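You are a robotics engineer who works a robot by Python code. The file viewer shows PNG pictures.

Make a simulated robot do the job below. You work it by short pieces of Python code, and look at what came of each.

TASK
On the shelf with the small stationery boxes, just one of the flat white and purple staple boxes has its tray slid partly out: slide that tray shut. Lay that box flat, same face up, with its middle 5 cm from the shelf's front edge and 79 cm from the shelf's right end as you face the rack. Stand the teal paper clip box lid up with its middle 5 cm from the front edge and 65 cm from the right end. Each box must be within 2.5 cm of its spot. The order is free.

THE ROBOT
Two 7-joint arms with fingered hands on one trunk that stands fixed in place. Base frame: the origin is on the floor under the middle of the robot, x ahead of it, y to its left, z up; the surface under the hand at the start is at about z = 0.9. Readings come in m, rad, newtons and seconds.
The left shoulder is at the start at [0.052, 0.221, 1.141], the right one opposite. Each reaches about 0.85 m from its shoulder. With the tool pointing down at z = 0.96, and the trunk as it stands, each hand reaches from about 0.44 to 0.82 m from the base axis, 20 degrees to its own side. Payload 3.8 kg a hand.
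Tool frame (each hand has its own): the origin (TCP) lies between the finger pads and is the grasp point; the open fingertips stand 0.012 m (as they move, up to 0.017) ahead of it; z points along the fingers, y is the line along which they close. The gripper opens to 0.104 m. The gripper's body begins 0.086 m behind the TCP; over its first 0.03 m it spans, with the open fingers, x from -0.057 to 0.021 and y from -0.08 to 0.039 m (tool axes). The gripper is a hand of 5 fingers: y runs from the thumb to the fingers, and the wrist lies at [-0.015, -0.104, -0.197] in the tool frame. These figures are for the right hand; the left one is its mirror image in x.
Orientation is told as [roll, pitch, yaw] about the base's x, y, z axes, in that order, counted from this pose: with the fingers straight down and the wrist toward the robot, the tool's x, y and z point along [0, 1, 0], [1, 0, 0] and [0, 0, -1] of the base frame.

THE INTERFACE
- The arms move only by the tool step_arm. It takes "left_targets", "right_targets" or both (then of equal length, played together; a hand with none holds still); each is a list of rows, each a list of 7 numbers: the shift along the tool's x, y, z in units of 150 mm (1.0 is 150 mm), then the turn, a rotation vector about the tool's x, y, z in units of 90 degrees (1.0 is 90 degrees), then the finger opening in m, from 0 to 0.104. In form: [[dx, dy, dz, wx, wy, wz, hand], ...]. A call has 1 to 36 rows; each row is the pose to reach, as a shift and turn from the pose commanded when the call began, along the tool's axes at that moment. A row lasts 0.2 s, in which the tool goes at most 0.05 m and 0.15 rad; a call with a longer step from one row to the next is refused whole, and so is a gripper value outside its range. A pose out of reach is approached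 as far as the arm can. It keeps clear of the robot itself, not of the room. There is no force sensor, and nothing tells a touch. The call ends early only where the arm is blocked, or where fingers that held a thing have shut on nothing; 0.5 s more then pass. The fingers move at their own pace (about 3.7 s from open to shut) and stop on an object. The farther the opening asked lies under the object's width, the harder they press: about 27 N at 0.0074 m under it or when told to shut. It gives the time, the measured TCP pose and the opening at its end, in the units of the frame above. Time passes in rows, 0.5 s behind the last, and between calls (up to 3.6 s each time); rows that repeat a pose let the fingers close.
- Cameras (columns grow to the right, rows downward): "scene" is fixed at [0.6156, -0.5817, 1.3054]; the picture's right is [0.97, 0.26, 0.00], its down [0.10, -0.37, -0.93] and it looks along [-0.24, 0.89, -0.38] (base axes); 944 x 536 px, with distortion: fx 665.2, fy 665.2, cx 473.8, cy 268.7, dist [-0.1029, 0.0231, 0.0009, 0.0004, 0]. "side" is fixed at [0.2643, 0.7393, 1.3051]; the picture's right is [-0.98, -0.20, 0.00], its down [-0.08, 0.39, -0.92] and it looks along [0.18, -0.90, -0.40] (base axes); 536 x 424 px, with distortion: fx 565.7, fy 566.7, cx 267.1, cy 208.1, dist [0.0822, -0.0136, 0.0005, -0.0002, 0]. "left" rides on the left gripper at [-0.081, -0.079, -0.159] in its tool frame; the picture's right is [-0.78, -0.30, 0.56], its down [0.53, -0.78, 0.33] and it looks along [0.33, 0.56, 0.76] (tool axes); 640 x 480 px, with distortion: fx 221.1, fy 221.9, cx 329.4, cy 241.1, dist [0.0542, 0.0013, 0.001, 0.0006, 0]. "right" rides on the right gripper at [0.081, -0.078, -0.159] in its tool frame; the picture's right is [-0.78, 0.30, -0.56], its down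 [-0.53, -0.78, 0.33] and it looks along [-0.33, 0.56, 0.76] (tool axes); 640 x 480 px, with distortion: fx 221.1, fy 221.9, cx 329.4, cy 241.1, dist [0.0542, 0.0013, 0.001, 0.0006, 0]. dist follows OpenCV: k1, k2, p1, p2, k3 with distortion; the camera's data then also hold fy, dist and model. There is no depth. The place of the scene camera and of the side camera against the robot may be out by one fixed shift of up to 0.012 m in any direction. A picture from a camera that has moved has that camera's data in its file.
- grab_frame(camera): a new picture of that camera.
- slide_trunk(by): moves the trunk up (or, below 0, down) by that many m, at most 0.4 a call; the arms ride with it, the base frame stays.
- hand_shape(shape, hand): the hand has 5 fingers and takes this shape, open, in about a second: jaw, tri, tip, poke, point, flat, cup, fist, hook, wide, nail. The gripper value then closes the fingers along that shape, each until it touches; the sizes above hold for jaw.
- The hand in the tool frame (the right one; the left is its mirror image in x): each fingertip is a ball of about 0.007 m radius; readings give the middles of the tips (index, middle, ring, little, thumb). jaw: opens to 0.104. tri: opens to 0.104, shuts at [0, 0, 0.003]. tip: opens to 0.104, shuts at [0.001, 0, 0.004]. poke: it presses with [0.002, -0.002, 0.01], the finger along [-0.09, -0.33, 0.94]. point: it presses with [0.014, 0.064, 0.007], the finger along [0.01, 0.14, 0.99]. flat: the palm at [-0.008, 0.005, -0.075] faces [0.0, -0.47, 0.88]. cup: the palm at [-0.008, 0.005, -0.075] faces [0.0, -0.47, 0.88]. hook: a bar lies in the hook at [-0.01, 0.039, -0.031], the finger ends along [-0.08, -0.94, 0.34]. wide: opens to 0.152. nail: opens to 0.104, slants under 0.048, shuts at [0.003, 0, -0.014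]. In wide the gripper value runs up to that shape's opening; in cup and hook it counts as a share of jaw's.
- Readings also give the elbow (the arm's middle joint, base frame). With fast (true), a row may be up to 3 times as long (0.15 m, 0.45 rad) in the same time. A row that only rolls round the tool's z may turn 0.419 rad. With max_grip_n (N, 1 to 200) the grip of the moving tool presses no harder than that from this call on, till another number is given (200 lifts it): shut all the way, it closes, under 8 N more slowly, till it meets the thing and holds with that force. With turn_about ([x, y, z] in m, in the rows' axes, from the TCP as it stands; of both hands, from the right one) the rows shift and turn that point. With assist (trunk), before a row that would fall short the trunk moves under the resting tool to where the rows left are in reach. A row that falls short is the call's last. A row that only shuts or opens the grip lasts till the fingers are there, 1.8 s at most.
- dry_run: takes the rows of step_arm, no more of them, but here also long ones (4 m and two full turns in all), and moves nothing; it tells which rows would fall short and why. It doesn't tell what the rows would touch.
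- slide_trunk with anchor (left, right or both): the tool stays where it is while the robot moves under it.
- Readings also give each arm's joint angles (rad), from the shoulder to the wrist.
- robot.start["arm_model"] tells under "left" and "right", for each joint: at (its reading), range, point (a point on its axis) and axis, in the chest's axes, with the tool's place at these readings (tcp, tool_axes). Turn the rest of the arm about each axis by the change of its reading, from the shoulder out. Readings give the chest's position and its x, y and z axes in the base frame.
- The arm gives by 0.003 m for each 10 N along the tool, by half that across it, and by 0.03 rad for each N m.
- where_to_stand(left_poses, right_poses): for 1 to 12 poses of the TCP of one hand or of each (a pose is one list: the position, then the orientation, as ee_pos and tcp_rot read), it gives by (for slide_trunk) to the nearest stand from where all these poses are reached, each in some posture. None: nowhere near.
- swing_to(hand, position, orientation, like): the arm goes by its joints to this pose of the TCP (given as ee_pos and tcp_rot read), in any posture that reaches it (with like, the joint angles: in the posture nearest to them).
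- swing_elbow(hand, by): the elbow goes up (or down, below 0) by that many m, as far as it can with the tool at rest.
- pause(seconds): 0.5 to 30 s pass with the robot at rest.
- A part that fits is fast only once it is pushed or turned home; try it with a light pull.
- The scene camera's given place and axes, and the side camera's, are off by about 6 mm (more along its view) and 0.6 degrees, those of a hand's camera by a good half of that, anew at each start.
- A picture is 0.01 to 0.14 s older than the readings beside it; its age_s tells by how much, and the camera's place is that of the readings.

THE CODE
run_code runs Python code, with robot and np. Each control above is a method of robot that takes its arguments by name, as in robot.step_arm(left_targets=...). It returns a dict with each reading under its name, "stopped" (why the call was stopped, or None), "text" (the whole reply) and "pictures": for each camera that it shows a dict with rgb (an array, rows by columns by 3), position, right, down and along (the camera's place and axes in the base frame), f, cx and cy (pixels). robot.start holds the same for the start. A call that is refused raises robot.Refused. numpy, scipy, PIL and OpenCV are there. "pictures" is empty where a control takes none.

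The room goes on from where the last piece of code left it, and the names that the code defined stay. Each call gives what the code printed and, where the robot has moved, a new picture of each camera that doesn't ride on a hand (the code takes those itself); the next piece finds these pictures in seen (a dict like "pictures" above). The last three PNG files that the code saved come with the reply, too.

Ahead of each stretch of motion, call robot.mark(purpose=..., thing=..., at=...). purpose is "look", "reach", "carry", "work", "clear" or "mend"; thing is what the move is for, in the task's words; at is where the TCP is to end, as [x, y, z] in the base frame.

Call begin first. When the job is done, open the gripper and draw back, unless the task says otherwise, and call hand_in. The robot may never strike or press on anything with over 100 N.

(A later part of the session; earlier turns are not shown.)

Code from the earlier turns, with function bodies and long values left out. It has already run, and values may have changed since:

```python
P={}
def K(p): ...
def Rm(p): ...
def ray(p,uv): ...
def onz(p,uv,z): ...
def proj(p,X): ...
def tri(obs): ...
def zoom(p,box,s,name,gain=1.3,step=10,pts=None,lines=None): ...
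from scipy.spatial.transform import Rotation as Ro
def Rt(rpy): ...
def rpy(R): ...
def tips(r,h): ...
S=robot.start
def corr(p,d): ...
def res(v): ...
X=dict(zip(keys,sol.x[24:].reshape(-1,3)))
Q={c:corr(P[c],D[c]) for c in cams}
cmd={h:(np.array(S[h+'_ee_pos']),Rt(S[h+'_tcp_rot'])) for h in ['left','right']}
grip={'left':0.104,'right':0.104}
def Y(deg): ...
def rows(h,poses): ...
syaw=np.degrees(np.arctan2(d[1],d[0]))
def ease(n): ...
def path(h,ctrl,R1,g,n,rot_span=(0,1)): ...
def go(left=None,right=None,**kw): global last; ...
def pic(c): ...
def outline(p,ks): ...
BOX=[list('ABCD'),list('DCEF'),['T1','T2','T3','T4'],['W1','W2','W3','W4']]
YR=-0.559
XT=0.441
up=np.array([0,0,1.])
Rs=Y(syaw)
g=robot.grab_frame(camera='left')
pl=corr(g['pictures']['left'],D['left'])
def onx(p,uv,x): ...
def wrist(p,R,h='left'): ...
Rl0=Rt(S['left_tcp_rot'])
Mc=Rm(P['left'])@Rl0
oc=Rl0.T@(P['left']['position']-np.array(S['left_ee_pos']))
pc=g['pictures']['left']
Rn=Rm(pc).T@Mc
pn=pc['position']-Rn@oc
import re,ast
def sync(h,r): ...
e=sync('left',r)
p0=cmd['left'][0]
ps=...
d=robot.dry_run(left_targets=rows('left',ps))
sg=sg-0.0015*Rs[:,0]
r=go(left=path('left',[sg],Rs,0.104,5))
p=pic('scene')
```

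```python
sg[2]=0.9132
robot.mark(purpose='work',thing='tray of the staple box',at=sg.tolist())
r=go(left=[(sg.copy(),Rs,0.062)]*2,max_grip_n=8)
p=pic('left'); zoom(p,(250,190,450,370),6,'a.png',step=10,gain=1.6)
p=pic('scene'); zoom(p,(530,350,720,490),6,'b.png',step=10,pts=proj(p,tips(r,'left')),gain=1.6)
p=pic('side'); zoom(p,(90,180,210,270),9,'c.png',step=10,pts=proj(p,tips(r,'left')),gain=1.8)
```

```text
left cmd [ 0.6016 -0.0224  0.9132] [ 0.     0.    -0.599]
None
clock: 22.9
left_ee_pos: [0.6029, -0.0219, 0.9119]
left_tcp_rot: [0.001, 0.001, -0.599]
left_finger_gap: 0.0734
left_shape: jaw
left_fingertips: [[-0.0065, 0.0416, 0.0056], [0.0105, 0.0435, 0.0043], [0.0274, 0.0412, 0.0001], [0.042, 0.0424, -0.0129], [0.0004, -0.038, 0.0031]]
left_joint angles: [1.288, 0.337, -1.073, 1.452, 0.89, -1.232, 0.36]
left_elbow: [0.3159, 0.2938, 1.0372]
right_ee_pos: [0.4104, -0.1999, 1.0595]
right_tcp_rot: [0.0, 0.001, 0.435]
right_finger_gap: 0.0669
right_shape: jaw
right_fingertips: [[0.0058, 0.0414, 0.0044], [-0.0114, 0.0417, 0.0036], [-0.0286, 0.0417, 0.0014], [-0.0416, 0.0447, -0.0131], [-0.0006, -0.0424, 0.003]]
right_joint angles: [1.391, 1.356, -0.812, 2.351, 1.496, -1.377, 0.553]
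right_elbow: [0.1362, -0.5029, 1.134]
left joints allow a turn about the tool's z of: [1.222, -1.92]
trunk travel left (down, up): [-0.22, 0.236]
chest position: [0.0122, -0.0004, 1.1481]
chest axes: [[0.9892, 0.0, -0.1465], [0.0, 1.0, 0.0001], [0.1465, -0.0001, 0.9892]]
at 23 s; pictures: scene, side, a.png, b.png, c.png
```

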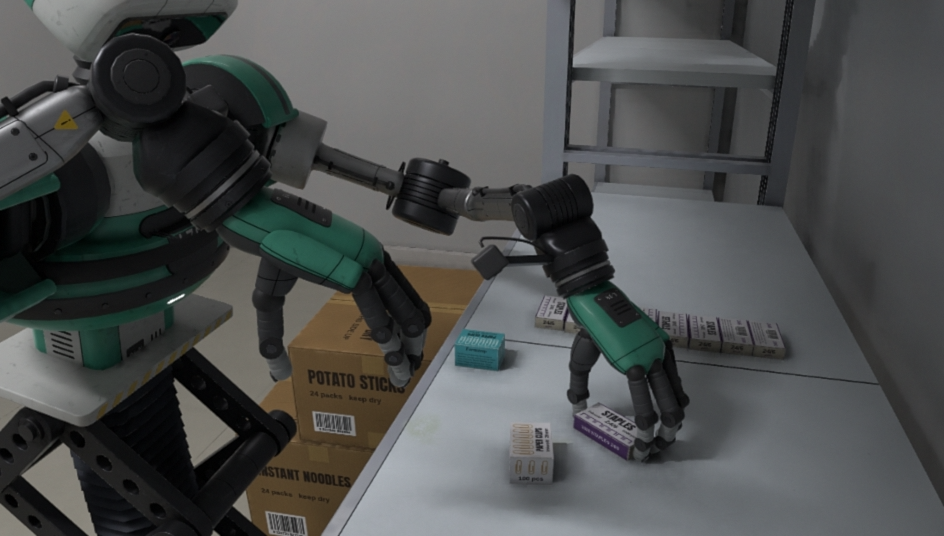

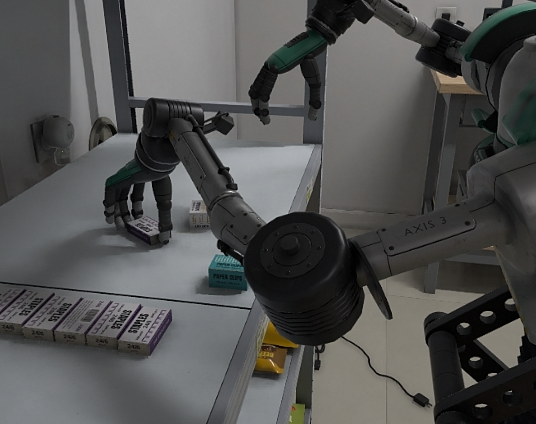

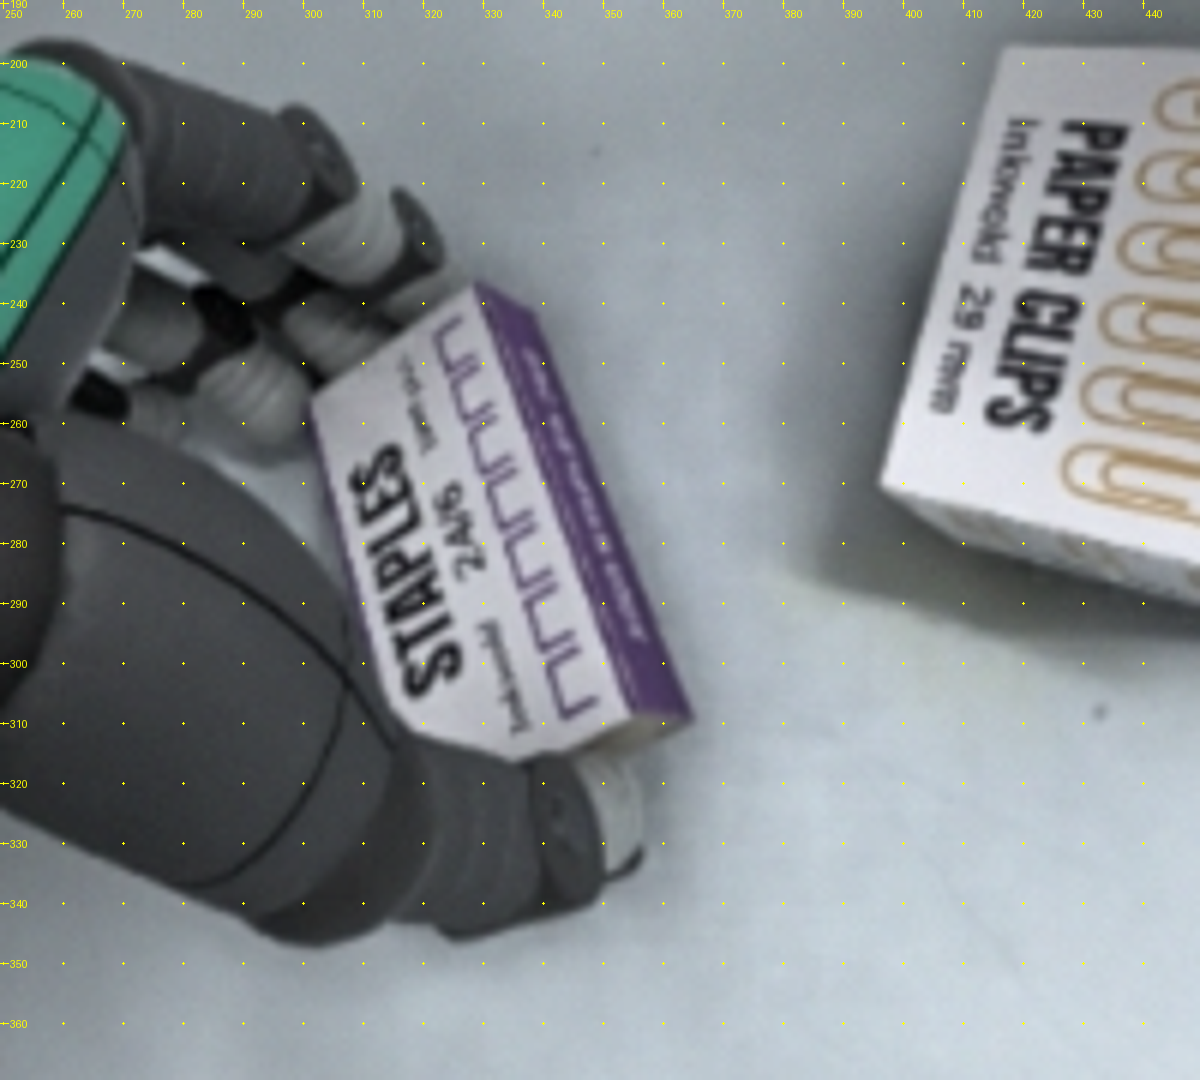

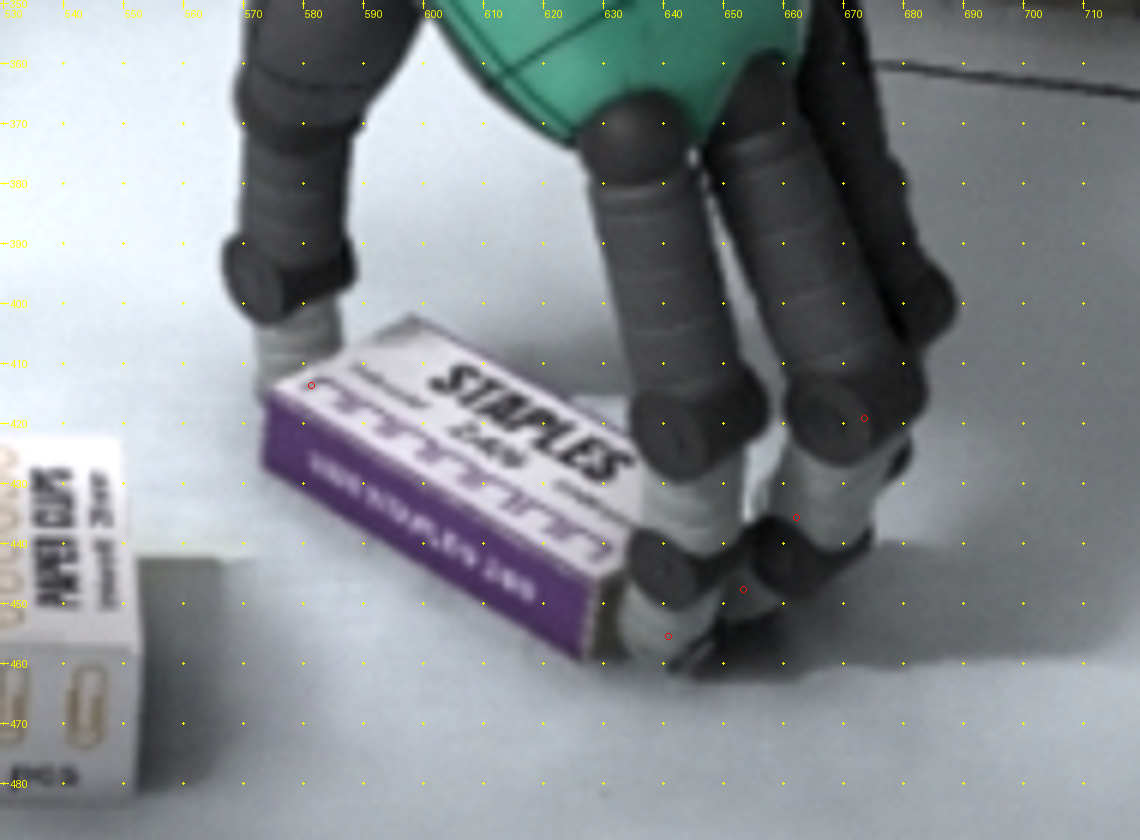

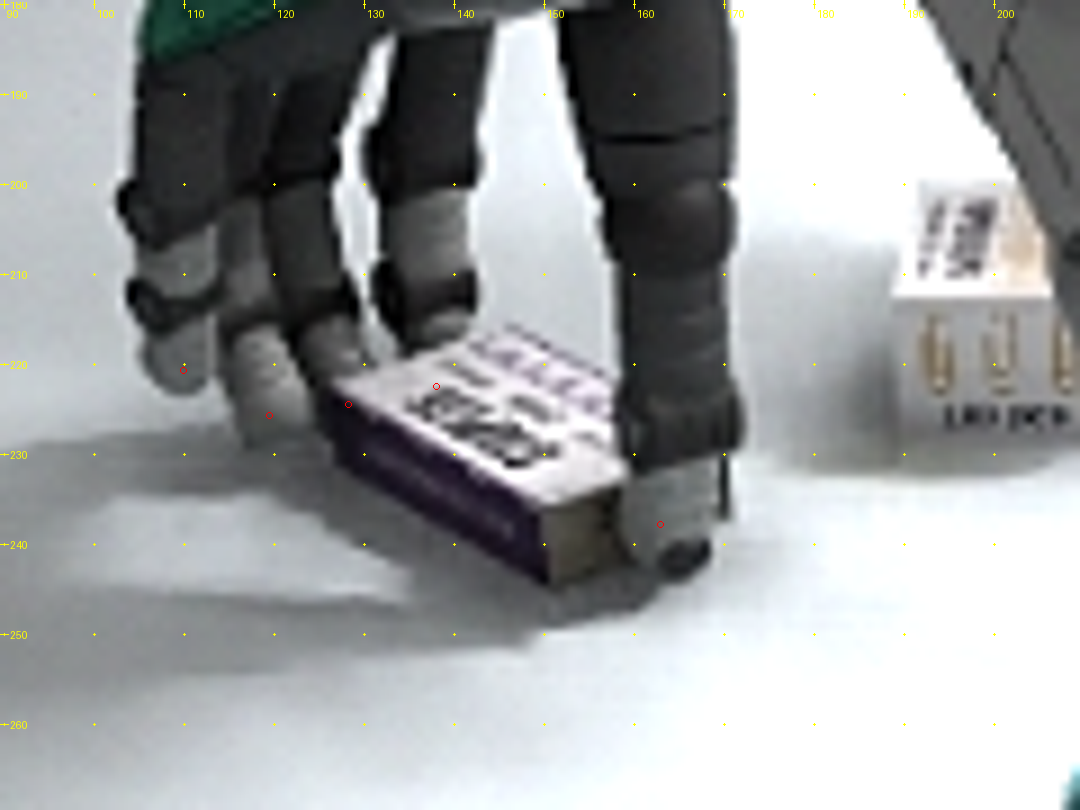

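```python
a,b,dd=[onz(Q['scene'],uv,0.9163) for uv in [(573.5,415),(598,401.5),(627.5,446.3)]]
c=(b+dd)/2; off=Rs.T@(c-sg); byaw=np.degrees(np.arctan2(*(dd-a)[1::-1])); print(c,off,byaw)
Rq=Y(-90-(byaw-syaw)); sp=np.array([XT,YR+0.79,0])-Rq@off; sp[2]=0.9125
ps=path('left',[sg+0.04*up,sg+0.065*up,sp+0.065*up,sp+0.045*up,sp],Rq,0.062,20,rot_span=(0.08,0.85))
for q in ps: print(q[0],np.degrees(rpy(q[1])[2]).round(1))
d=robot.dry_run(left_targets=rows('left',ps));print(d['text']); assert 'every row is in reach' in d['text']
robot.mark(purpose='carry',thing='shut staple box',at=sp.tolist())
r=go(left=ps)
p=pic('left'); zoom(p,(250,190,450,370),6,'a.png',step=10,gain=1.6)
p=pic('scene'); zoom(p,(430,250,600,390),7,'b.png',step=10,gain=1.6)
p=pic('side'); zoom(p,(110,240,280,390),7,'c.png',step=10,gain=1.6)
```

```text
[ 0.6035 -0.019   0.9163] [ 0.0038 -0.0004 -0.0031] -34.52242828753978
[ 0.6016 -0.0224  0.9154] -34.3
[ 0.6015 -0.0222  0.9219] -34.3
[ 0.6001 -0.0201  0.9321] -34.3
[ 0.595  -0.0123  0.943 ] -35.4
[0.5863 0.0011 0.9513] -39.1
[0.5753 0.0181 0.9572] -43.4
[0.5626 0.0377 0.9615] -48.2
[0.5487 0.059  0.9644] -53.4
[0.534  0.0816 0.9661] -58.9
[0.5189 0.1048 0.9668] -64.6
[0.5038 0.1281 0.9664] -70.2
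[0.4891 0.1507 0.9649] -75.7
[0.4752 0.1721 0.9622] -80.9
[0.4625 0.1916 0.958 ] -85.8
[0.4515 0.2086 0.952 ] -89.8
[0.4429 0.2217 0.9432] -89.8
[0.4384 0.2288 0.9316] -89.8
[0.4373 0.2304 0.9212] -89.8
[0.4372 0.2306 0.9147] -89.8
[0.4372 0.2306 0.9125] -89.8
every row is in reach
left fingertips at the last pose, as now bent (base frame): [[0.431, 0.19, 0.908], [0.448, 0.188, 0.909], [0.464, 0.19, 0.913], [0.479, 0.189, 0.926], [0.437, 0.269, 0.909]]
left cmd [0.4372 0.2306 0.9125] [ 0.      0.     -1.5673]
None
clock: 27.3
left_ee_pos: [0.4376, 0.2317, 0.9114]
left_tcp_rot: [-0.001, 0.001, -1.566]
left_finger_gap: 0.0626
left_shape: jaw
left_fingertips: [[-0.0058, 0.0393, 0.0039], [0.012, 0.0406, 0.0043], [0.0266, 0.0334, -0.0001], [0.0415, 0.0354, -0.0118], [0.0001, -0.0391, 0.0027]]
left_joint angles: [0.901, 1.161, -0.7, 1.873, 1.857, -1.396, -1.011]
left_elbow: [0.1595, 0.4802, 1.0604]
right_ee_pos: [0.4103, -0.1998, 1.0596]
right_tcp_rot: [0.0, 0.001, 0.435]
right_finger_gap: 0.0669
right_shape: jaw
right_fingertips: [[0.0058, 0.0414, 0.0044], [-0.0114, 0.0417, 0.0036], [-0.0286, 0.0417, 0.0014], [-0.0416, 0.0447, -0.0131], [-0.0006, -0.0424, 0.003]]
right_joint angles: [1.391, 1.356, -0.812, 2.351, 1.497, -1.377, 0.555]
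right_elbow: [0.1379, -0.5043, 1.1349]
left joints allow a turn about the tool's z of: [2.269, -3.491]
trunk travel left (down, up): [-0.22, 0.236]
chest position: [0.0122, -0.0003, 1.1478]
chest axes: [[0.9892, 0.0, -0.1468], [0.0, 1.0, 0.0], [0.1468, 0.0, 0.9892]]
at 27 s; pictures: scene, side, a.png, b.png, c.png
```

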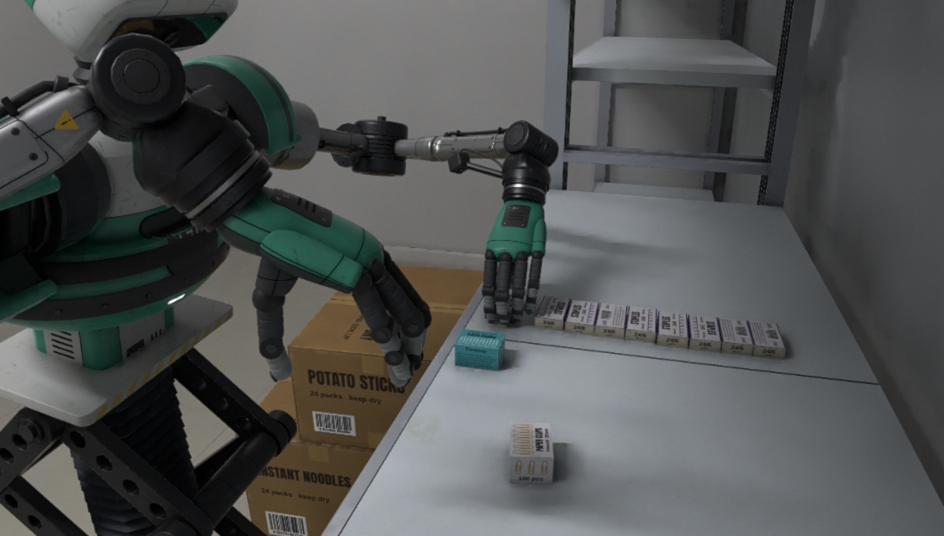

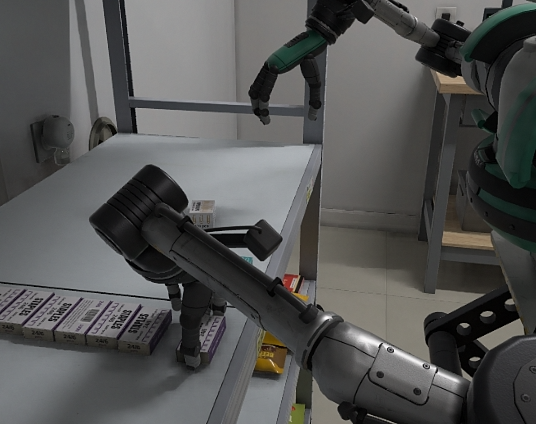

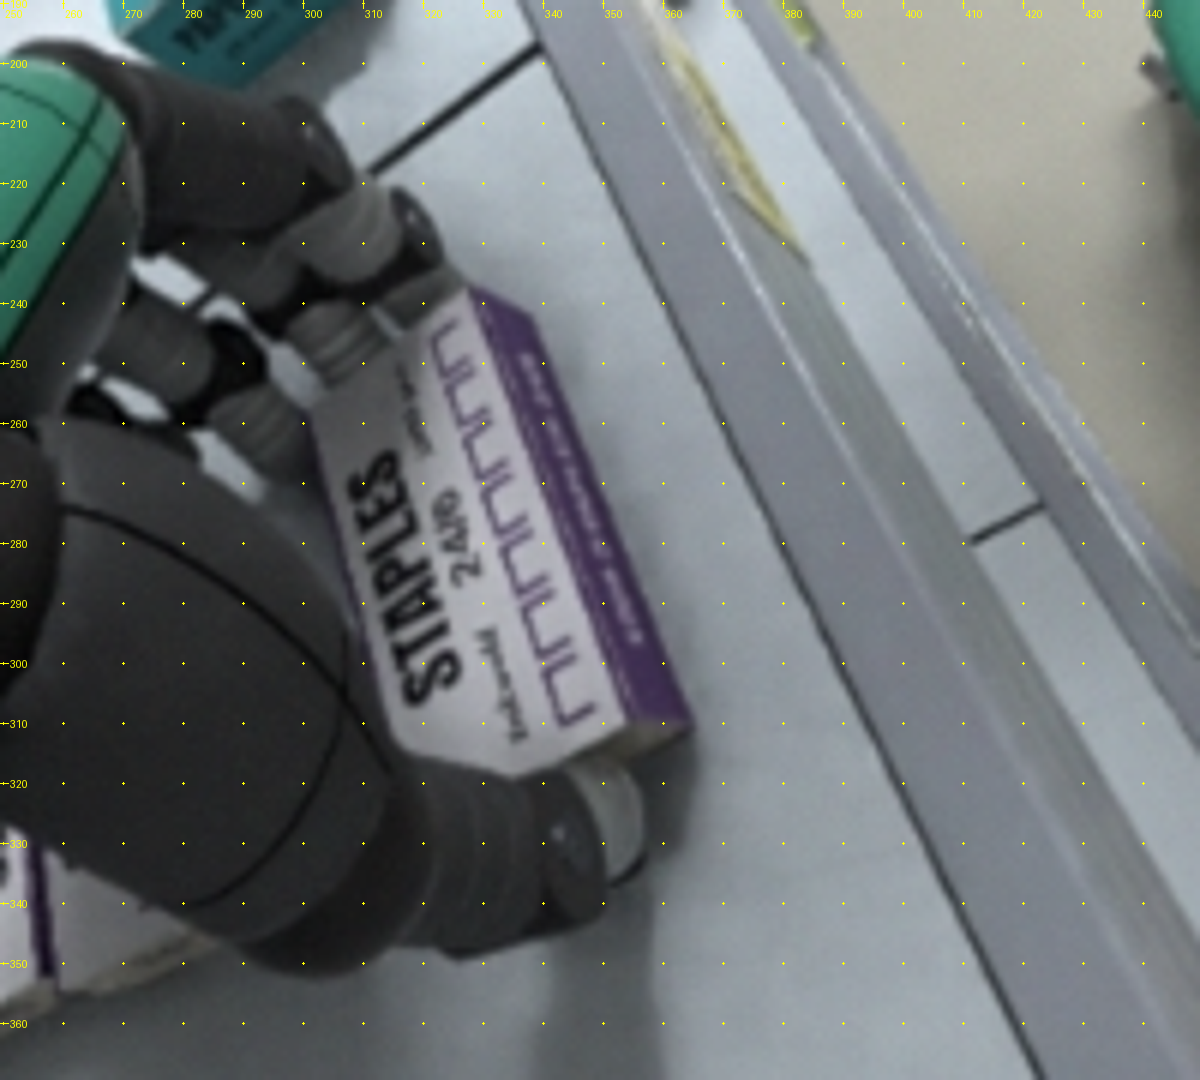

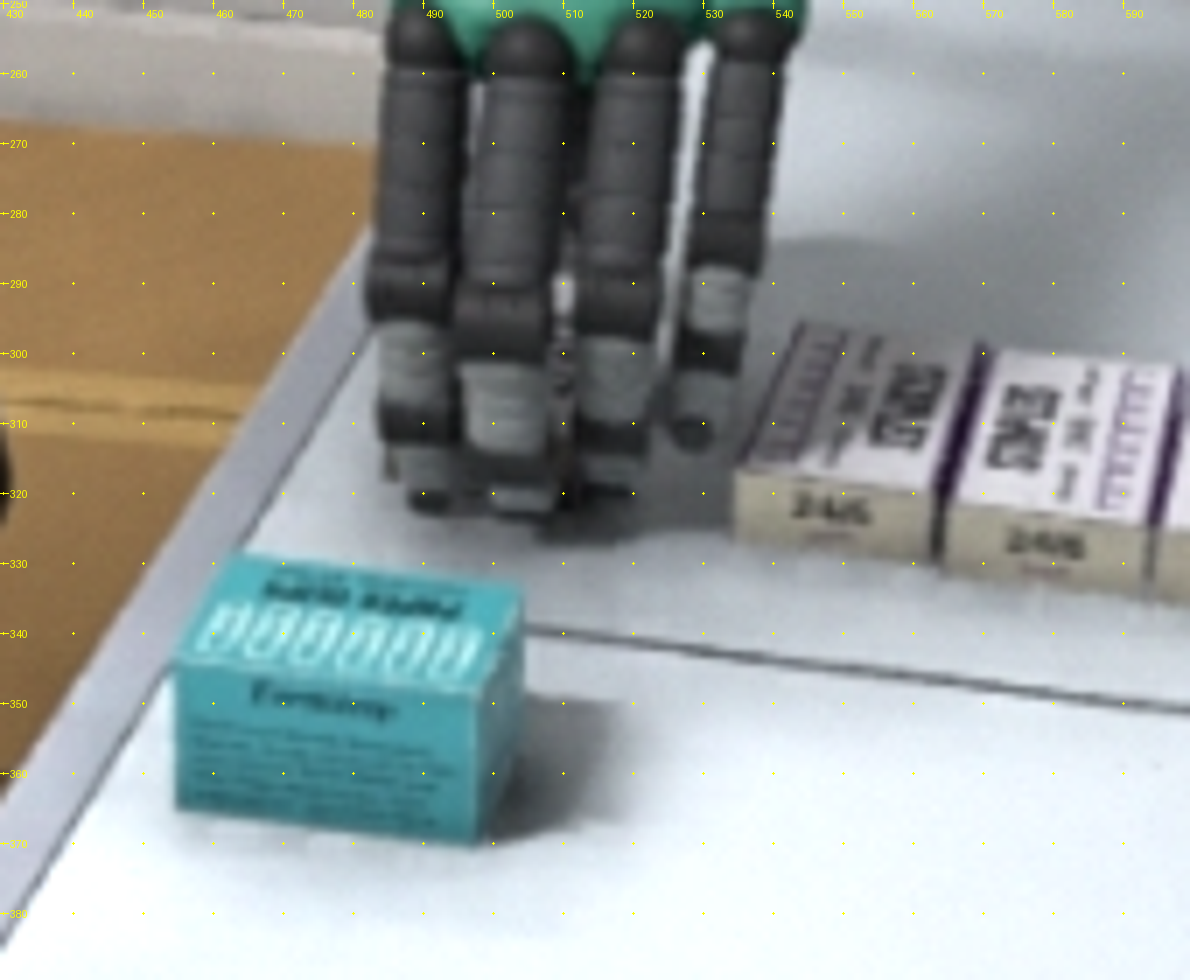

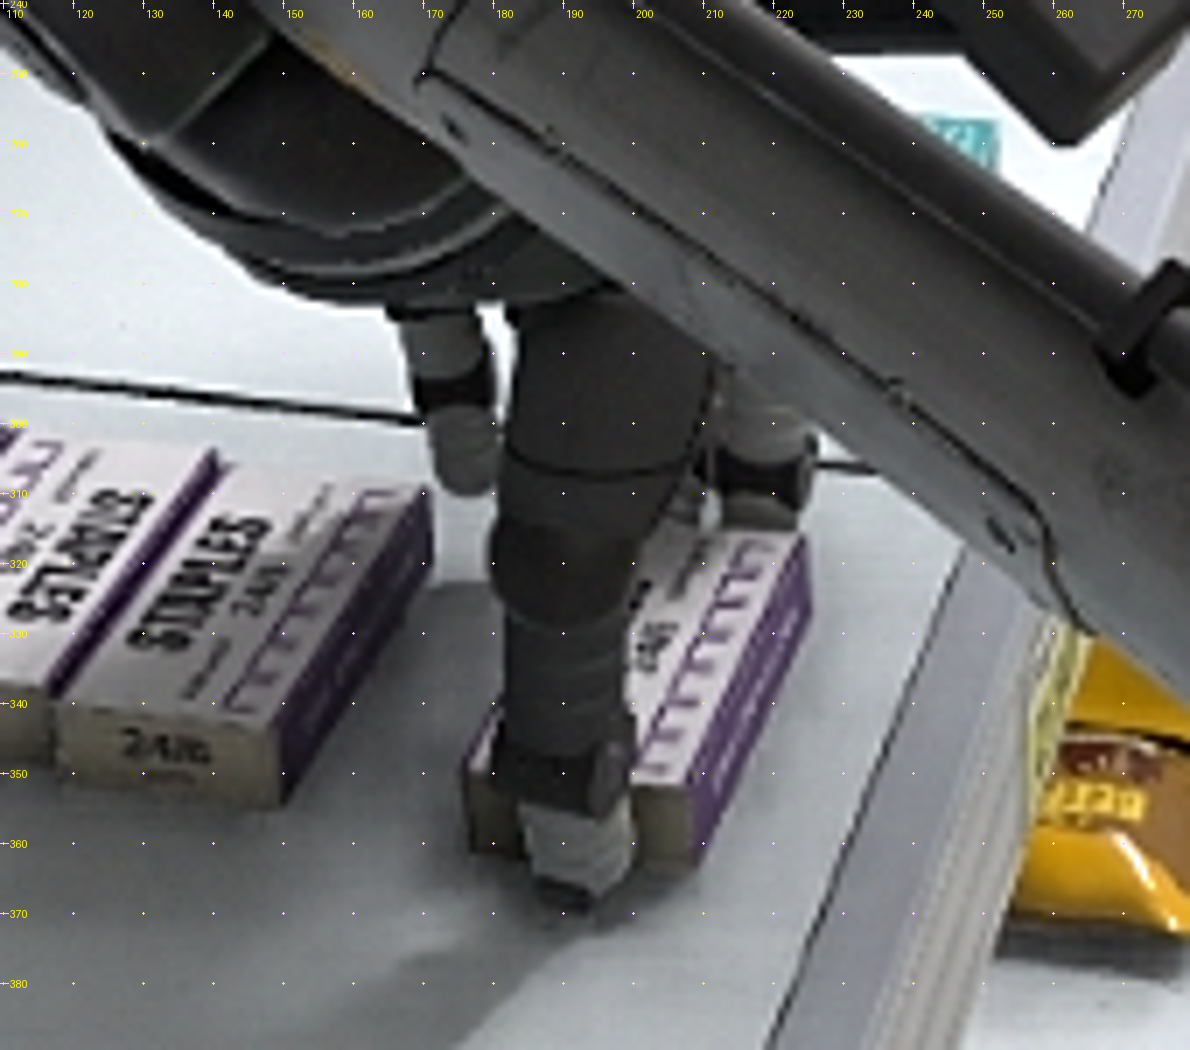

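```python
pe=np.array([0.385,0.25,1.03])
ps=[(sp,Rq,0.090)]+path('left',[sp+0.05*up,sp+0.09*up,pe],Y(-75),0.096,10,rot_span=(0.3,1))
d=robot.dry_run(left_targets=rows('left',ps));print(d['text']); assert 'every row is in reach' in d['text']
robot.mark(purpose='clear',thing='shut staple box',at=pe.tolist())
r=go(left=ps)
pL=pic('left'); zoom(pL,(230,190,400,330),8,'a.png',step=10,gain=1.5)
pS=pic('scene'); zoom(pS,(440,275,580,380),10,'b.png',step=10,gain=1.4,pts=proj(pS,[X['R1'],X['R2']]))
pD=pic('side'); zoom(pD,(110,240,280,390),7,'c.png',step=10,gain=1.5)
```

```text
every row is in reach
left fingertips at the last pose, as now bent (base frame): [[0.389, 0.211, 1.026], [0.406, 0.215, 1.026], [0.42, 0.225, 1.03], [0.435, 0.227, 1.042], [0.375, 0.288, 1.027]]
left cmd [0.385 0.25  1.03 ] [ 0.     0.    -1.309]
None
clock: 30.9
left_ee_pos: [0.385, 0.2502, 1.0298]
left_tcp_rot: [-0.003, 0.001, -1.31]
left_finger_gap: 0.0962
left_shape: jaw
left_fingertips: [[-0.0052, 0.0543, 0.004], [0.0106, 0.0552, 0.0048], [0.0275, 0.0566, 0.0008], [0.0417, 0.0511, -0.0156], [0.0, -0.0563, 0.0027]]
left_joint angles: [0.942, 1.482, -0.501, 2.108, 2.084, -1.356, -0.688]
left_elbow: [0.1, 0.5124, 1.1316]
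right_ee_pos: [0.4104, -0.1998, 1.0595]
right_tcp_rot: [0.0, 0.001, 0.435]
right_finger_gap: 0.0669
right_shape: jaw
right_fingertips: [[0.0058, 0.0414, 0.0044], [-0.0114, 0.0417, 0.0036], [-0.0286, 0.0417, 0.0014], [-0.0416, 0.0447, -0.0131], [-0.0006, -0.0424, 0.003]]
right_joint angles: [1.391, 1.356, -0.812, 2.351, 1.497, -1.377, 0.553]
right_elbow: [0.1379, -0.5043, 1.1349]
left joints allow a turn about the tool's z of: [2.618, -1.222]
trunk travel left (down, up): [-0.22, 0.236]
chest position: [0.0123, -0.0003, 1.1477]
chest axes: [[0.9891, -0.0001, -0.1469], [0.0, 1.0, 0.0], [0.1469, 0.0, 0.9891]]
at 31 s; pictures: scene, side, a.png, b.png, c.png
```

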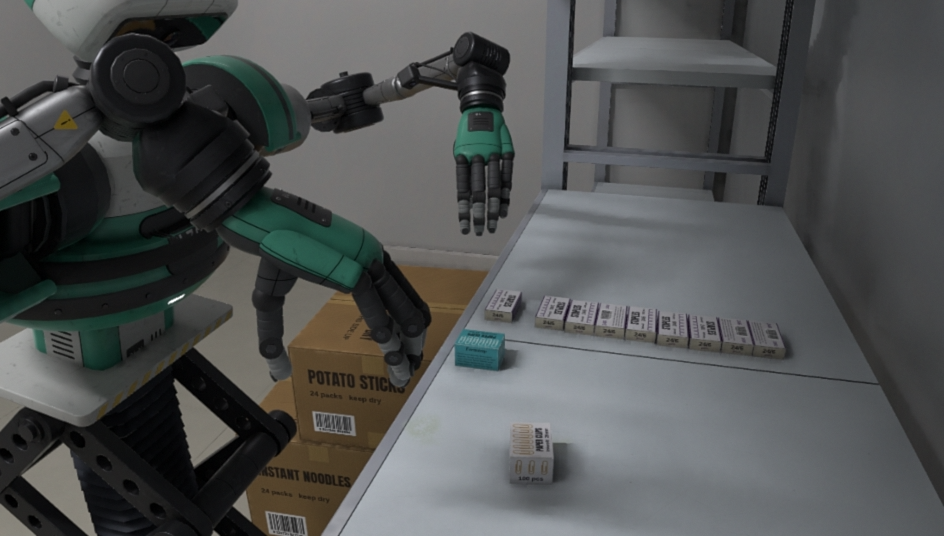

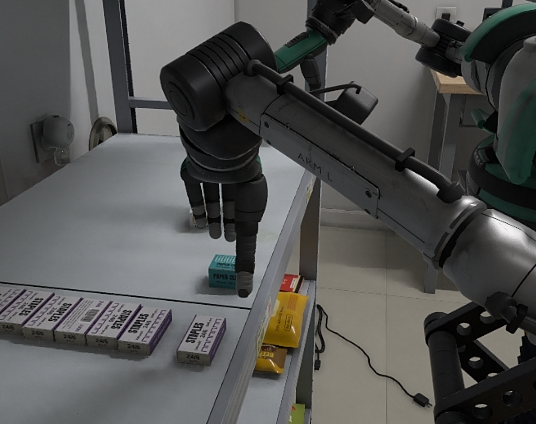

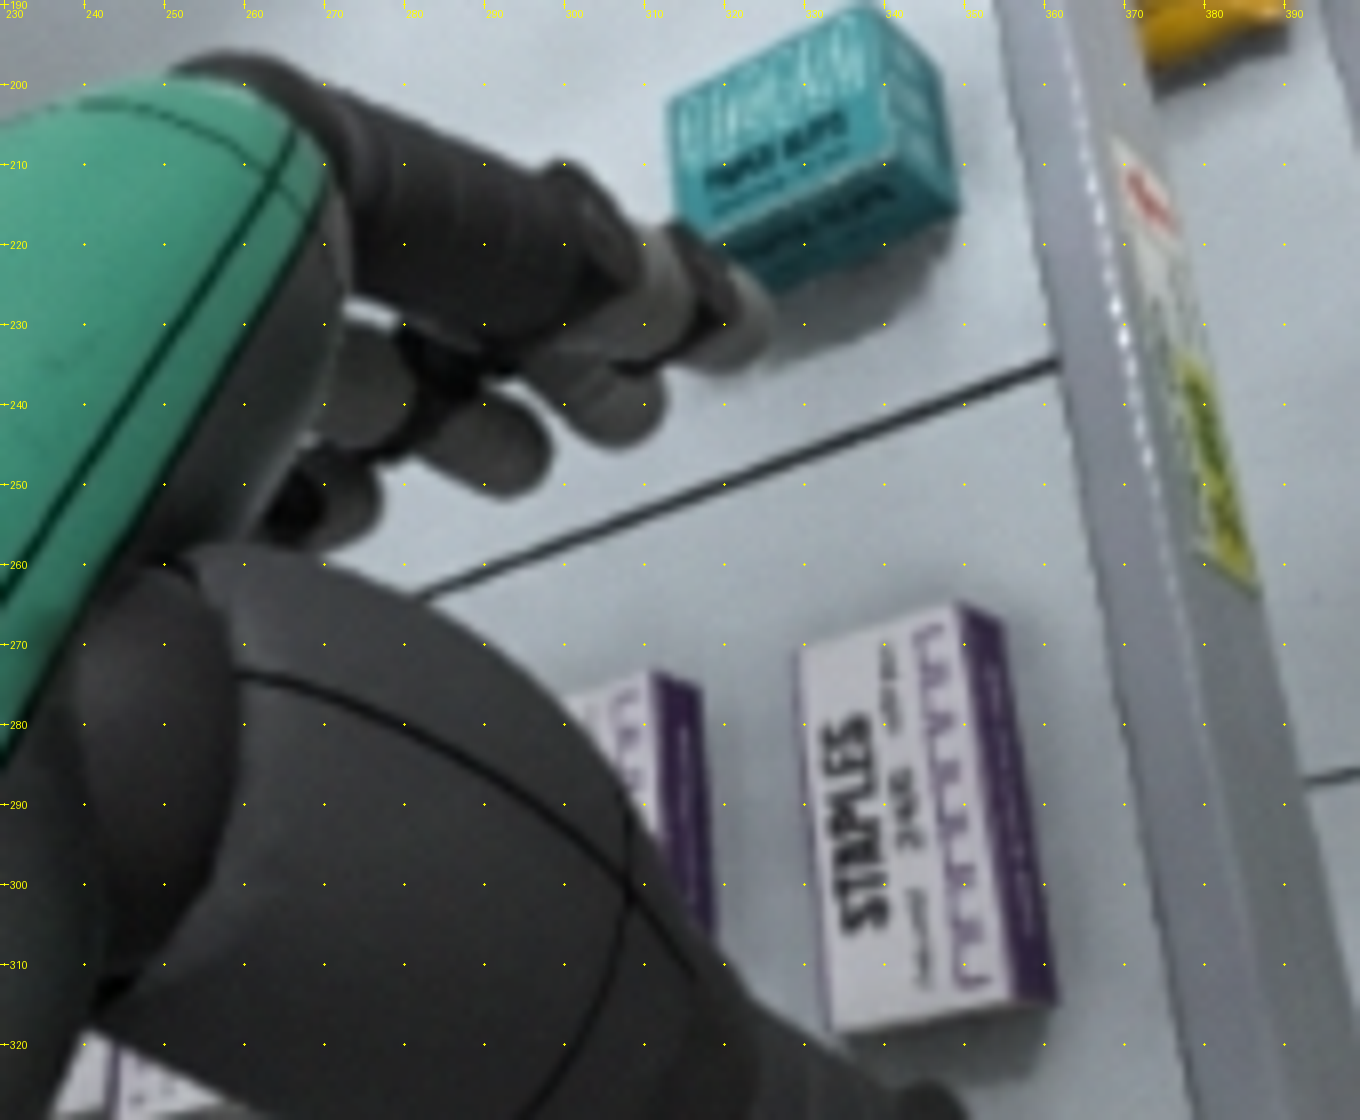

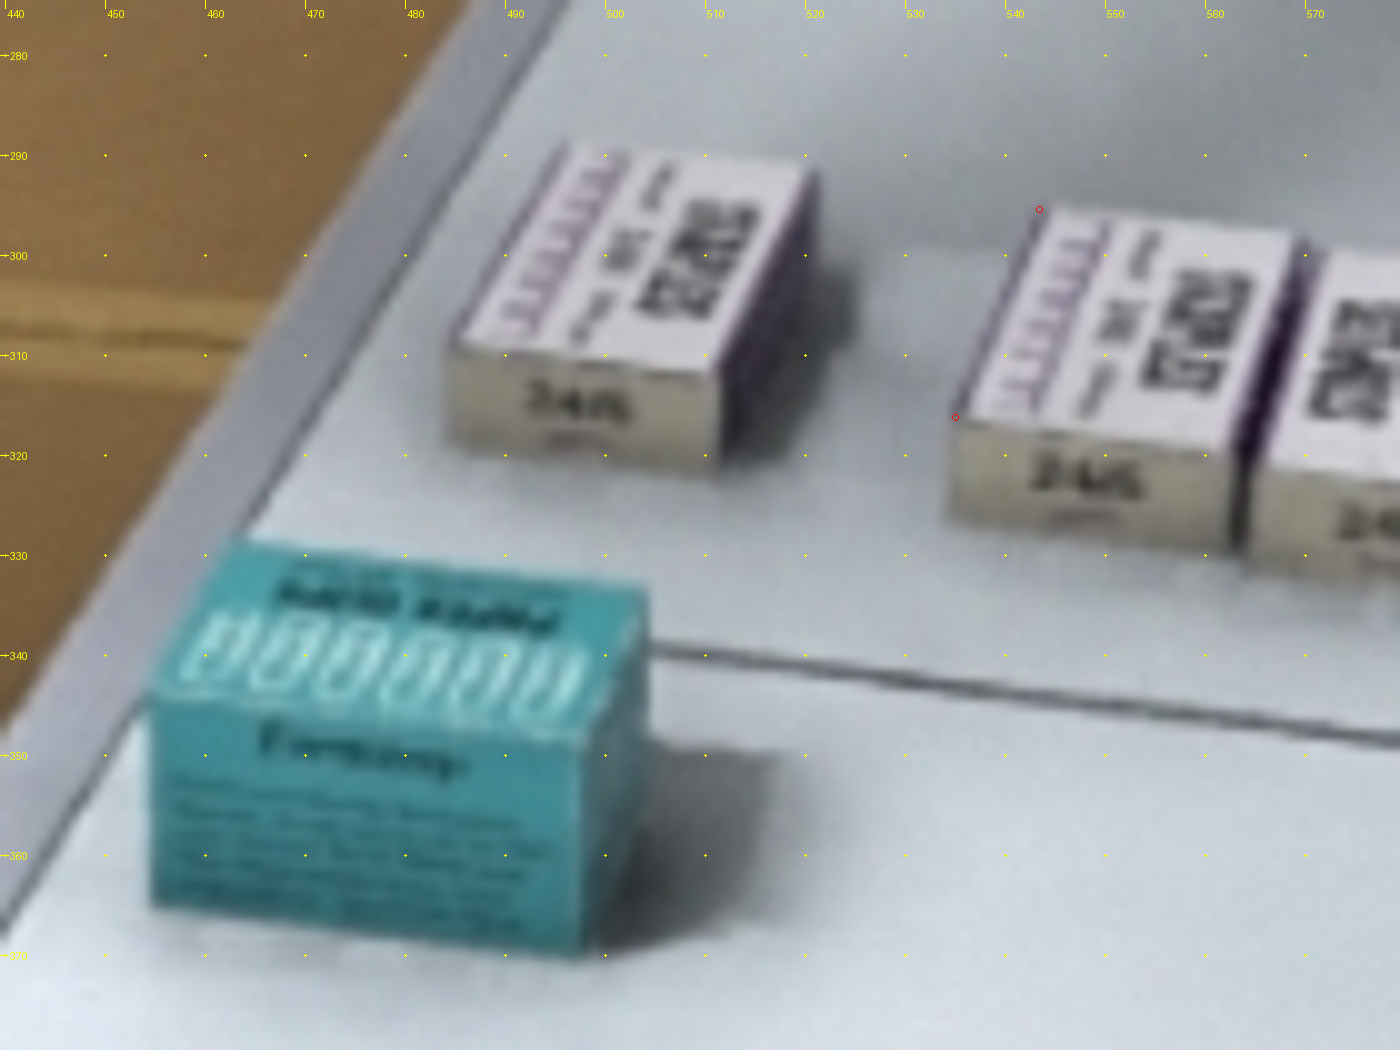

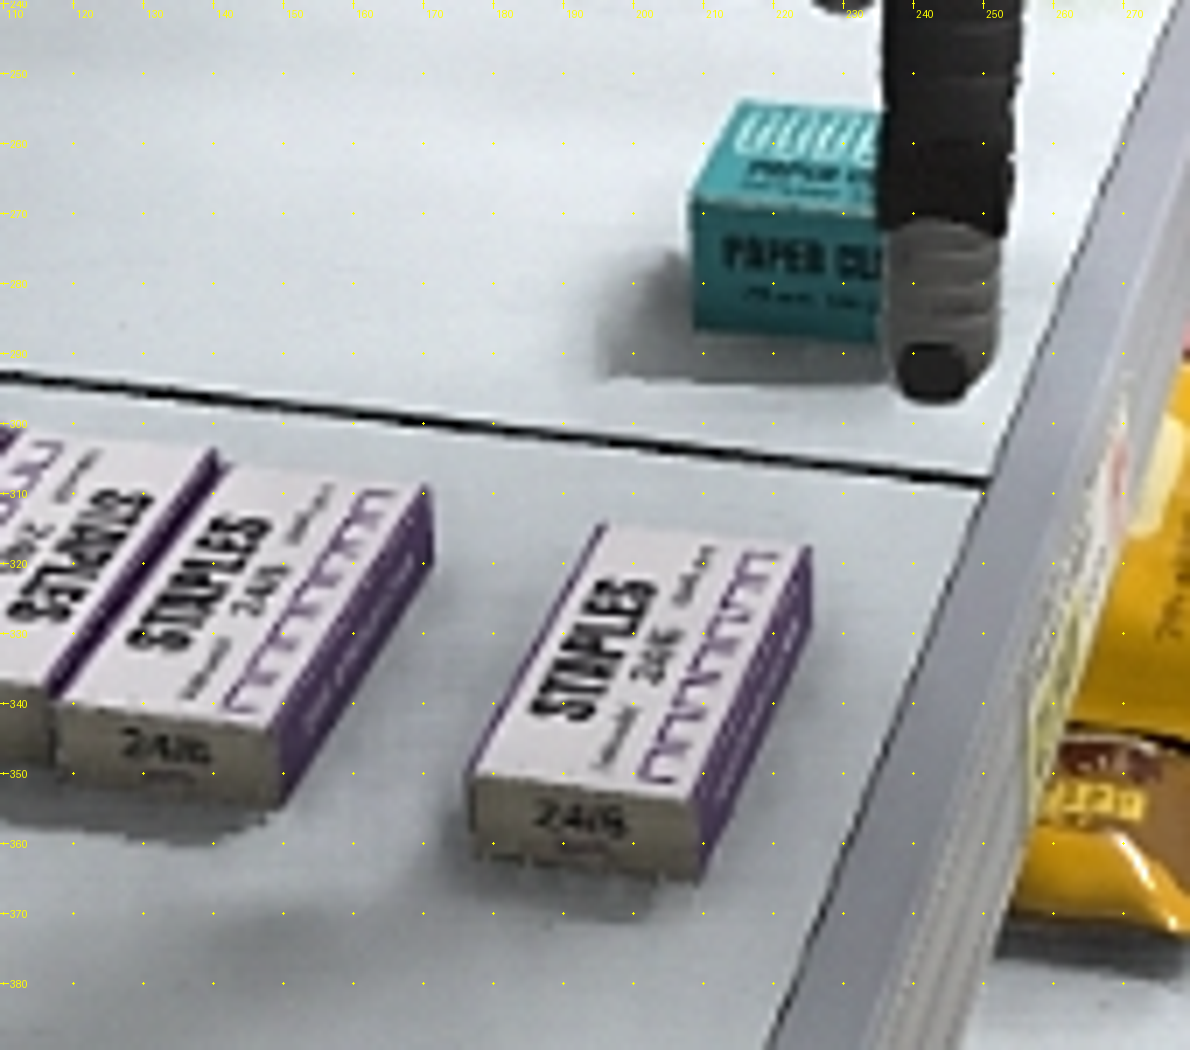

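```python
for n,p,z,uvs in [('staple scene',pS,0.9163,[(484.3,308.7),(495.5,288.5),(521.5,290.7),(511.5,311.7)]),('staple side',pD,0.9163,[(195,314),(225.3,317.3),(209,353.7),(176,349.7)]),('teal',pS,0.930,[(454.5,343.5),(462.5,328),(504.5,333),(498,348.7)])]:
    c=np.mean([onz(p,uv,z) for uv in uvs],0); print(n,c,'front',round(c[0]-0.3855,4),'right',round(c[1]-YR,4))
zoom(pS,(420,270,820,500),3,'a.png',step=0,lines=[outline(pS,BOX[3]),outline(pS,['R1','R2','R4','R3'])])
```

```text
staple scene [0.438  0.2325 0.9163] front 0.0525 right 0.7915
staple side [0.4379 0.2318 0.9163] front 0.0524 right 0.7908
teal [0.4408 0.0925 0.93  ] front 0.0553 right 0.6515
at 31 s; pictures: a.png
```

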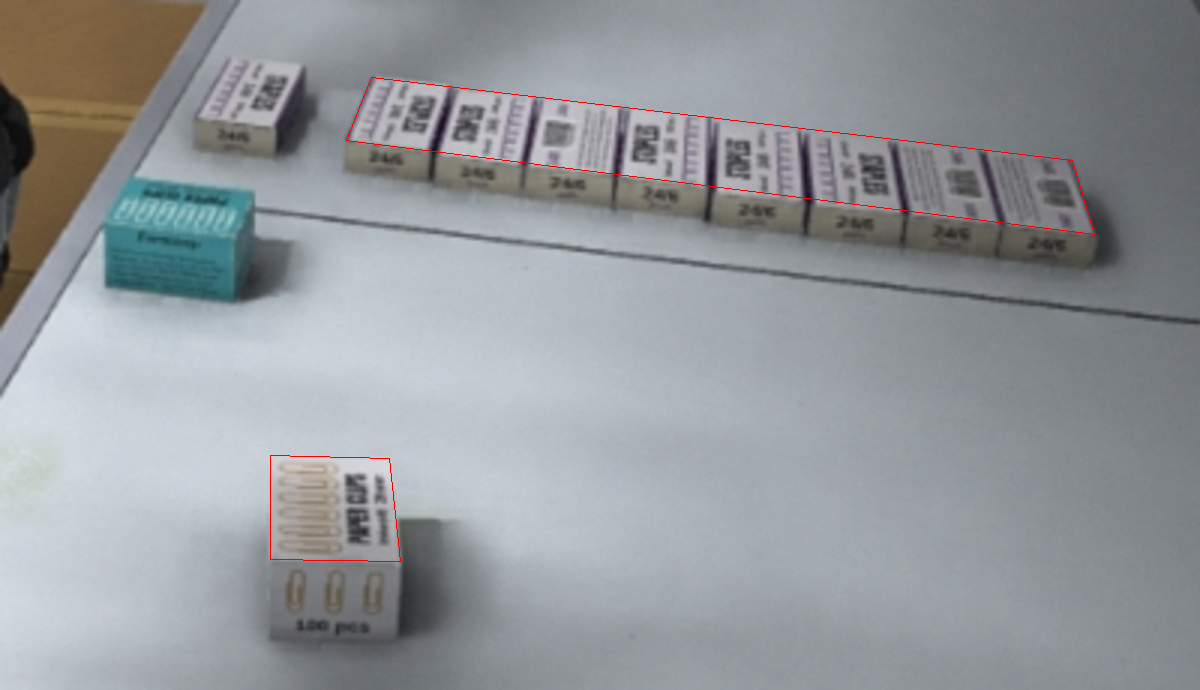

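Request:
hand_in()

```text
Handed in.
```

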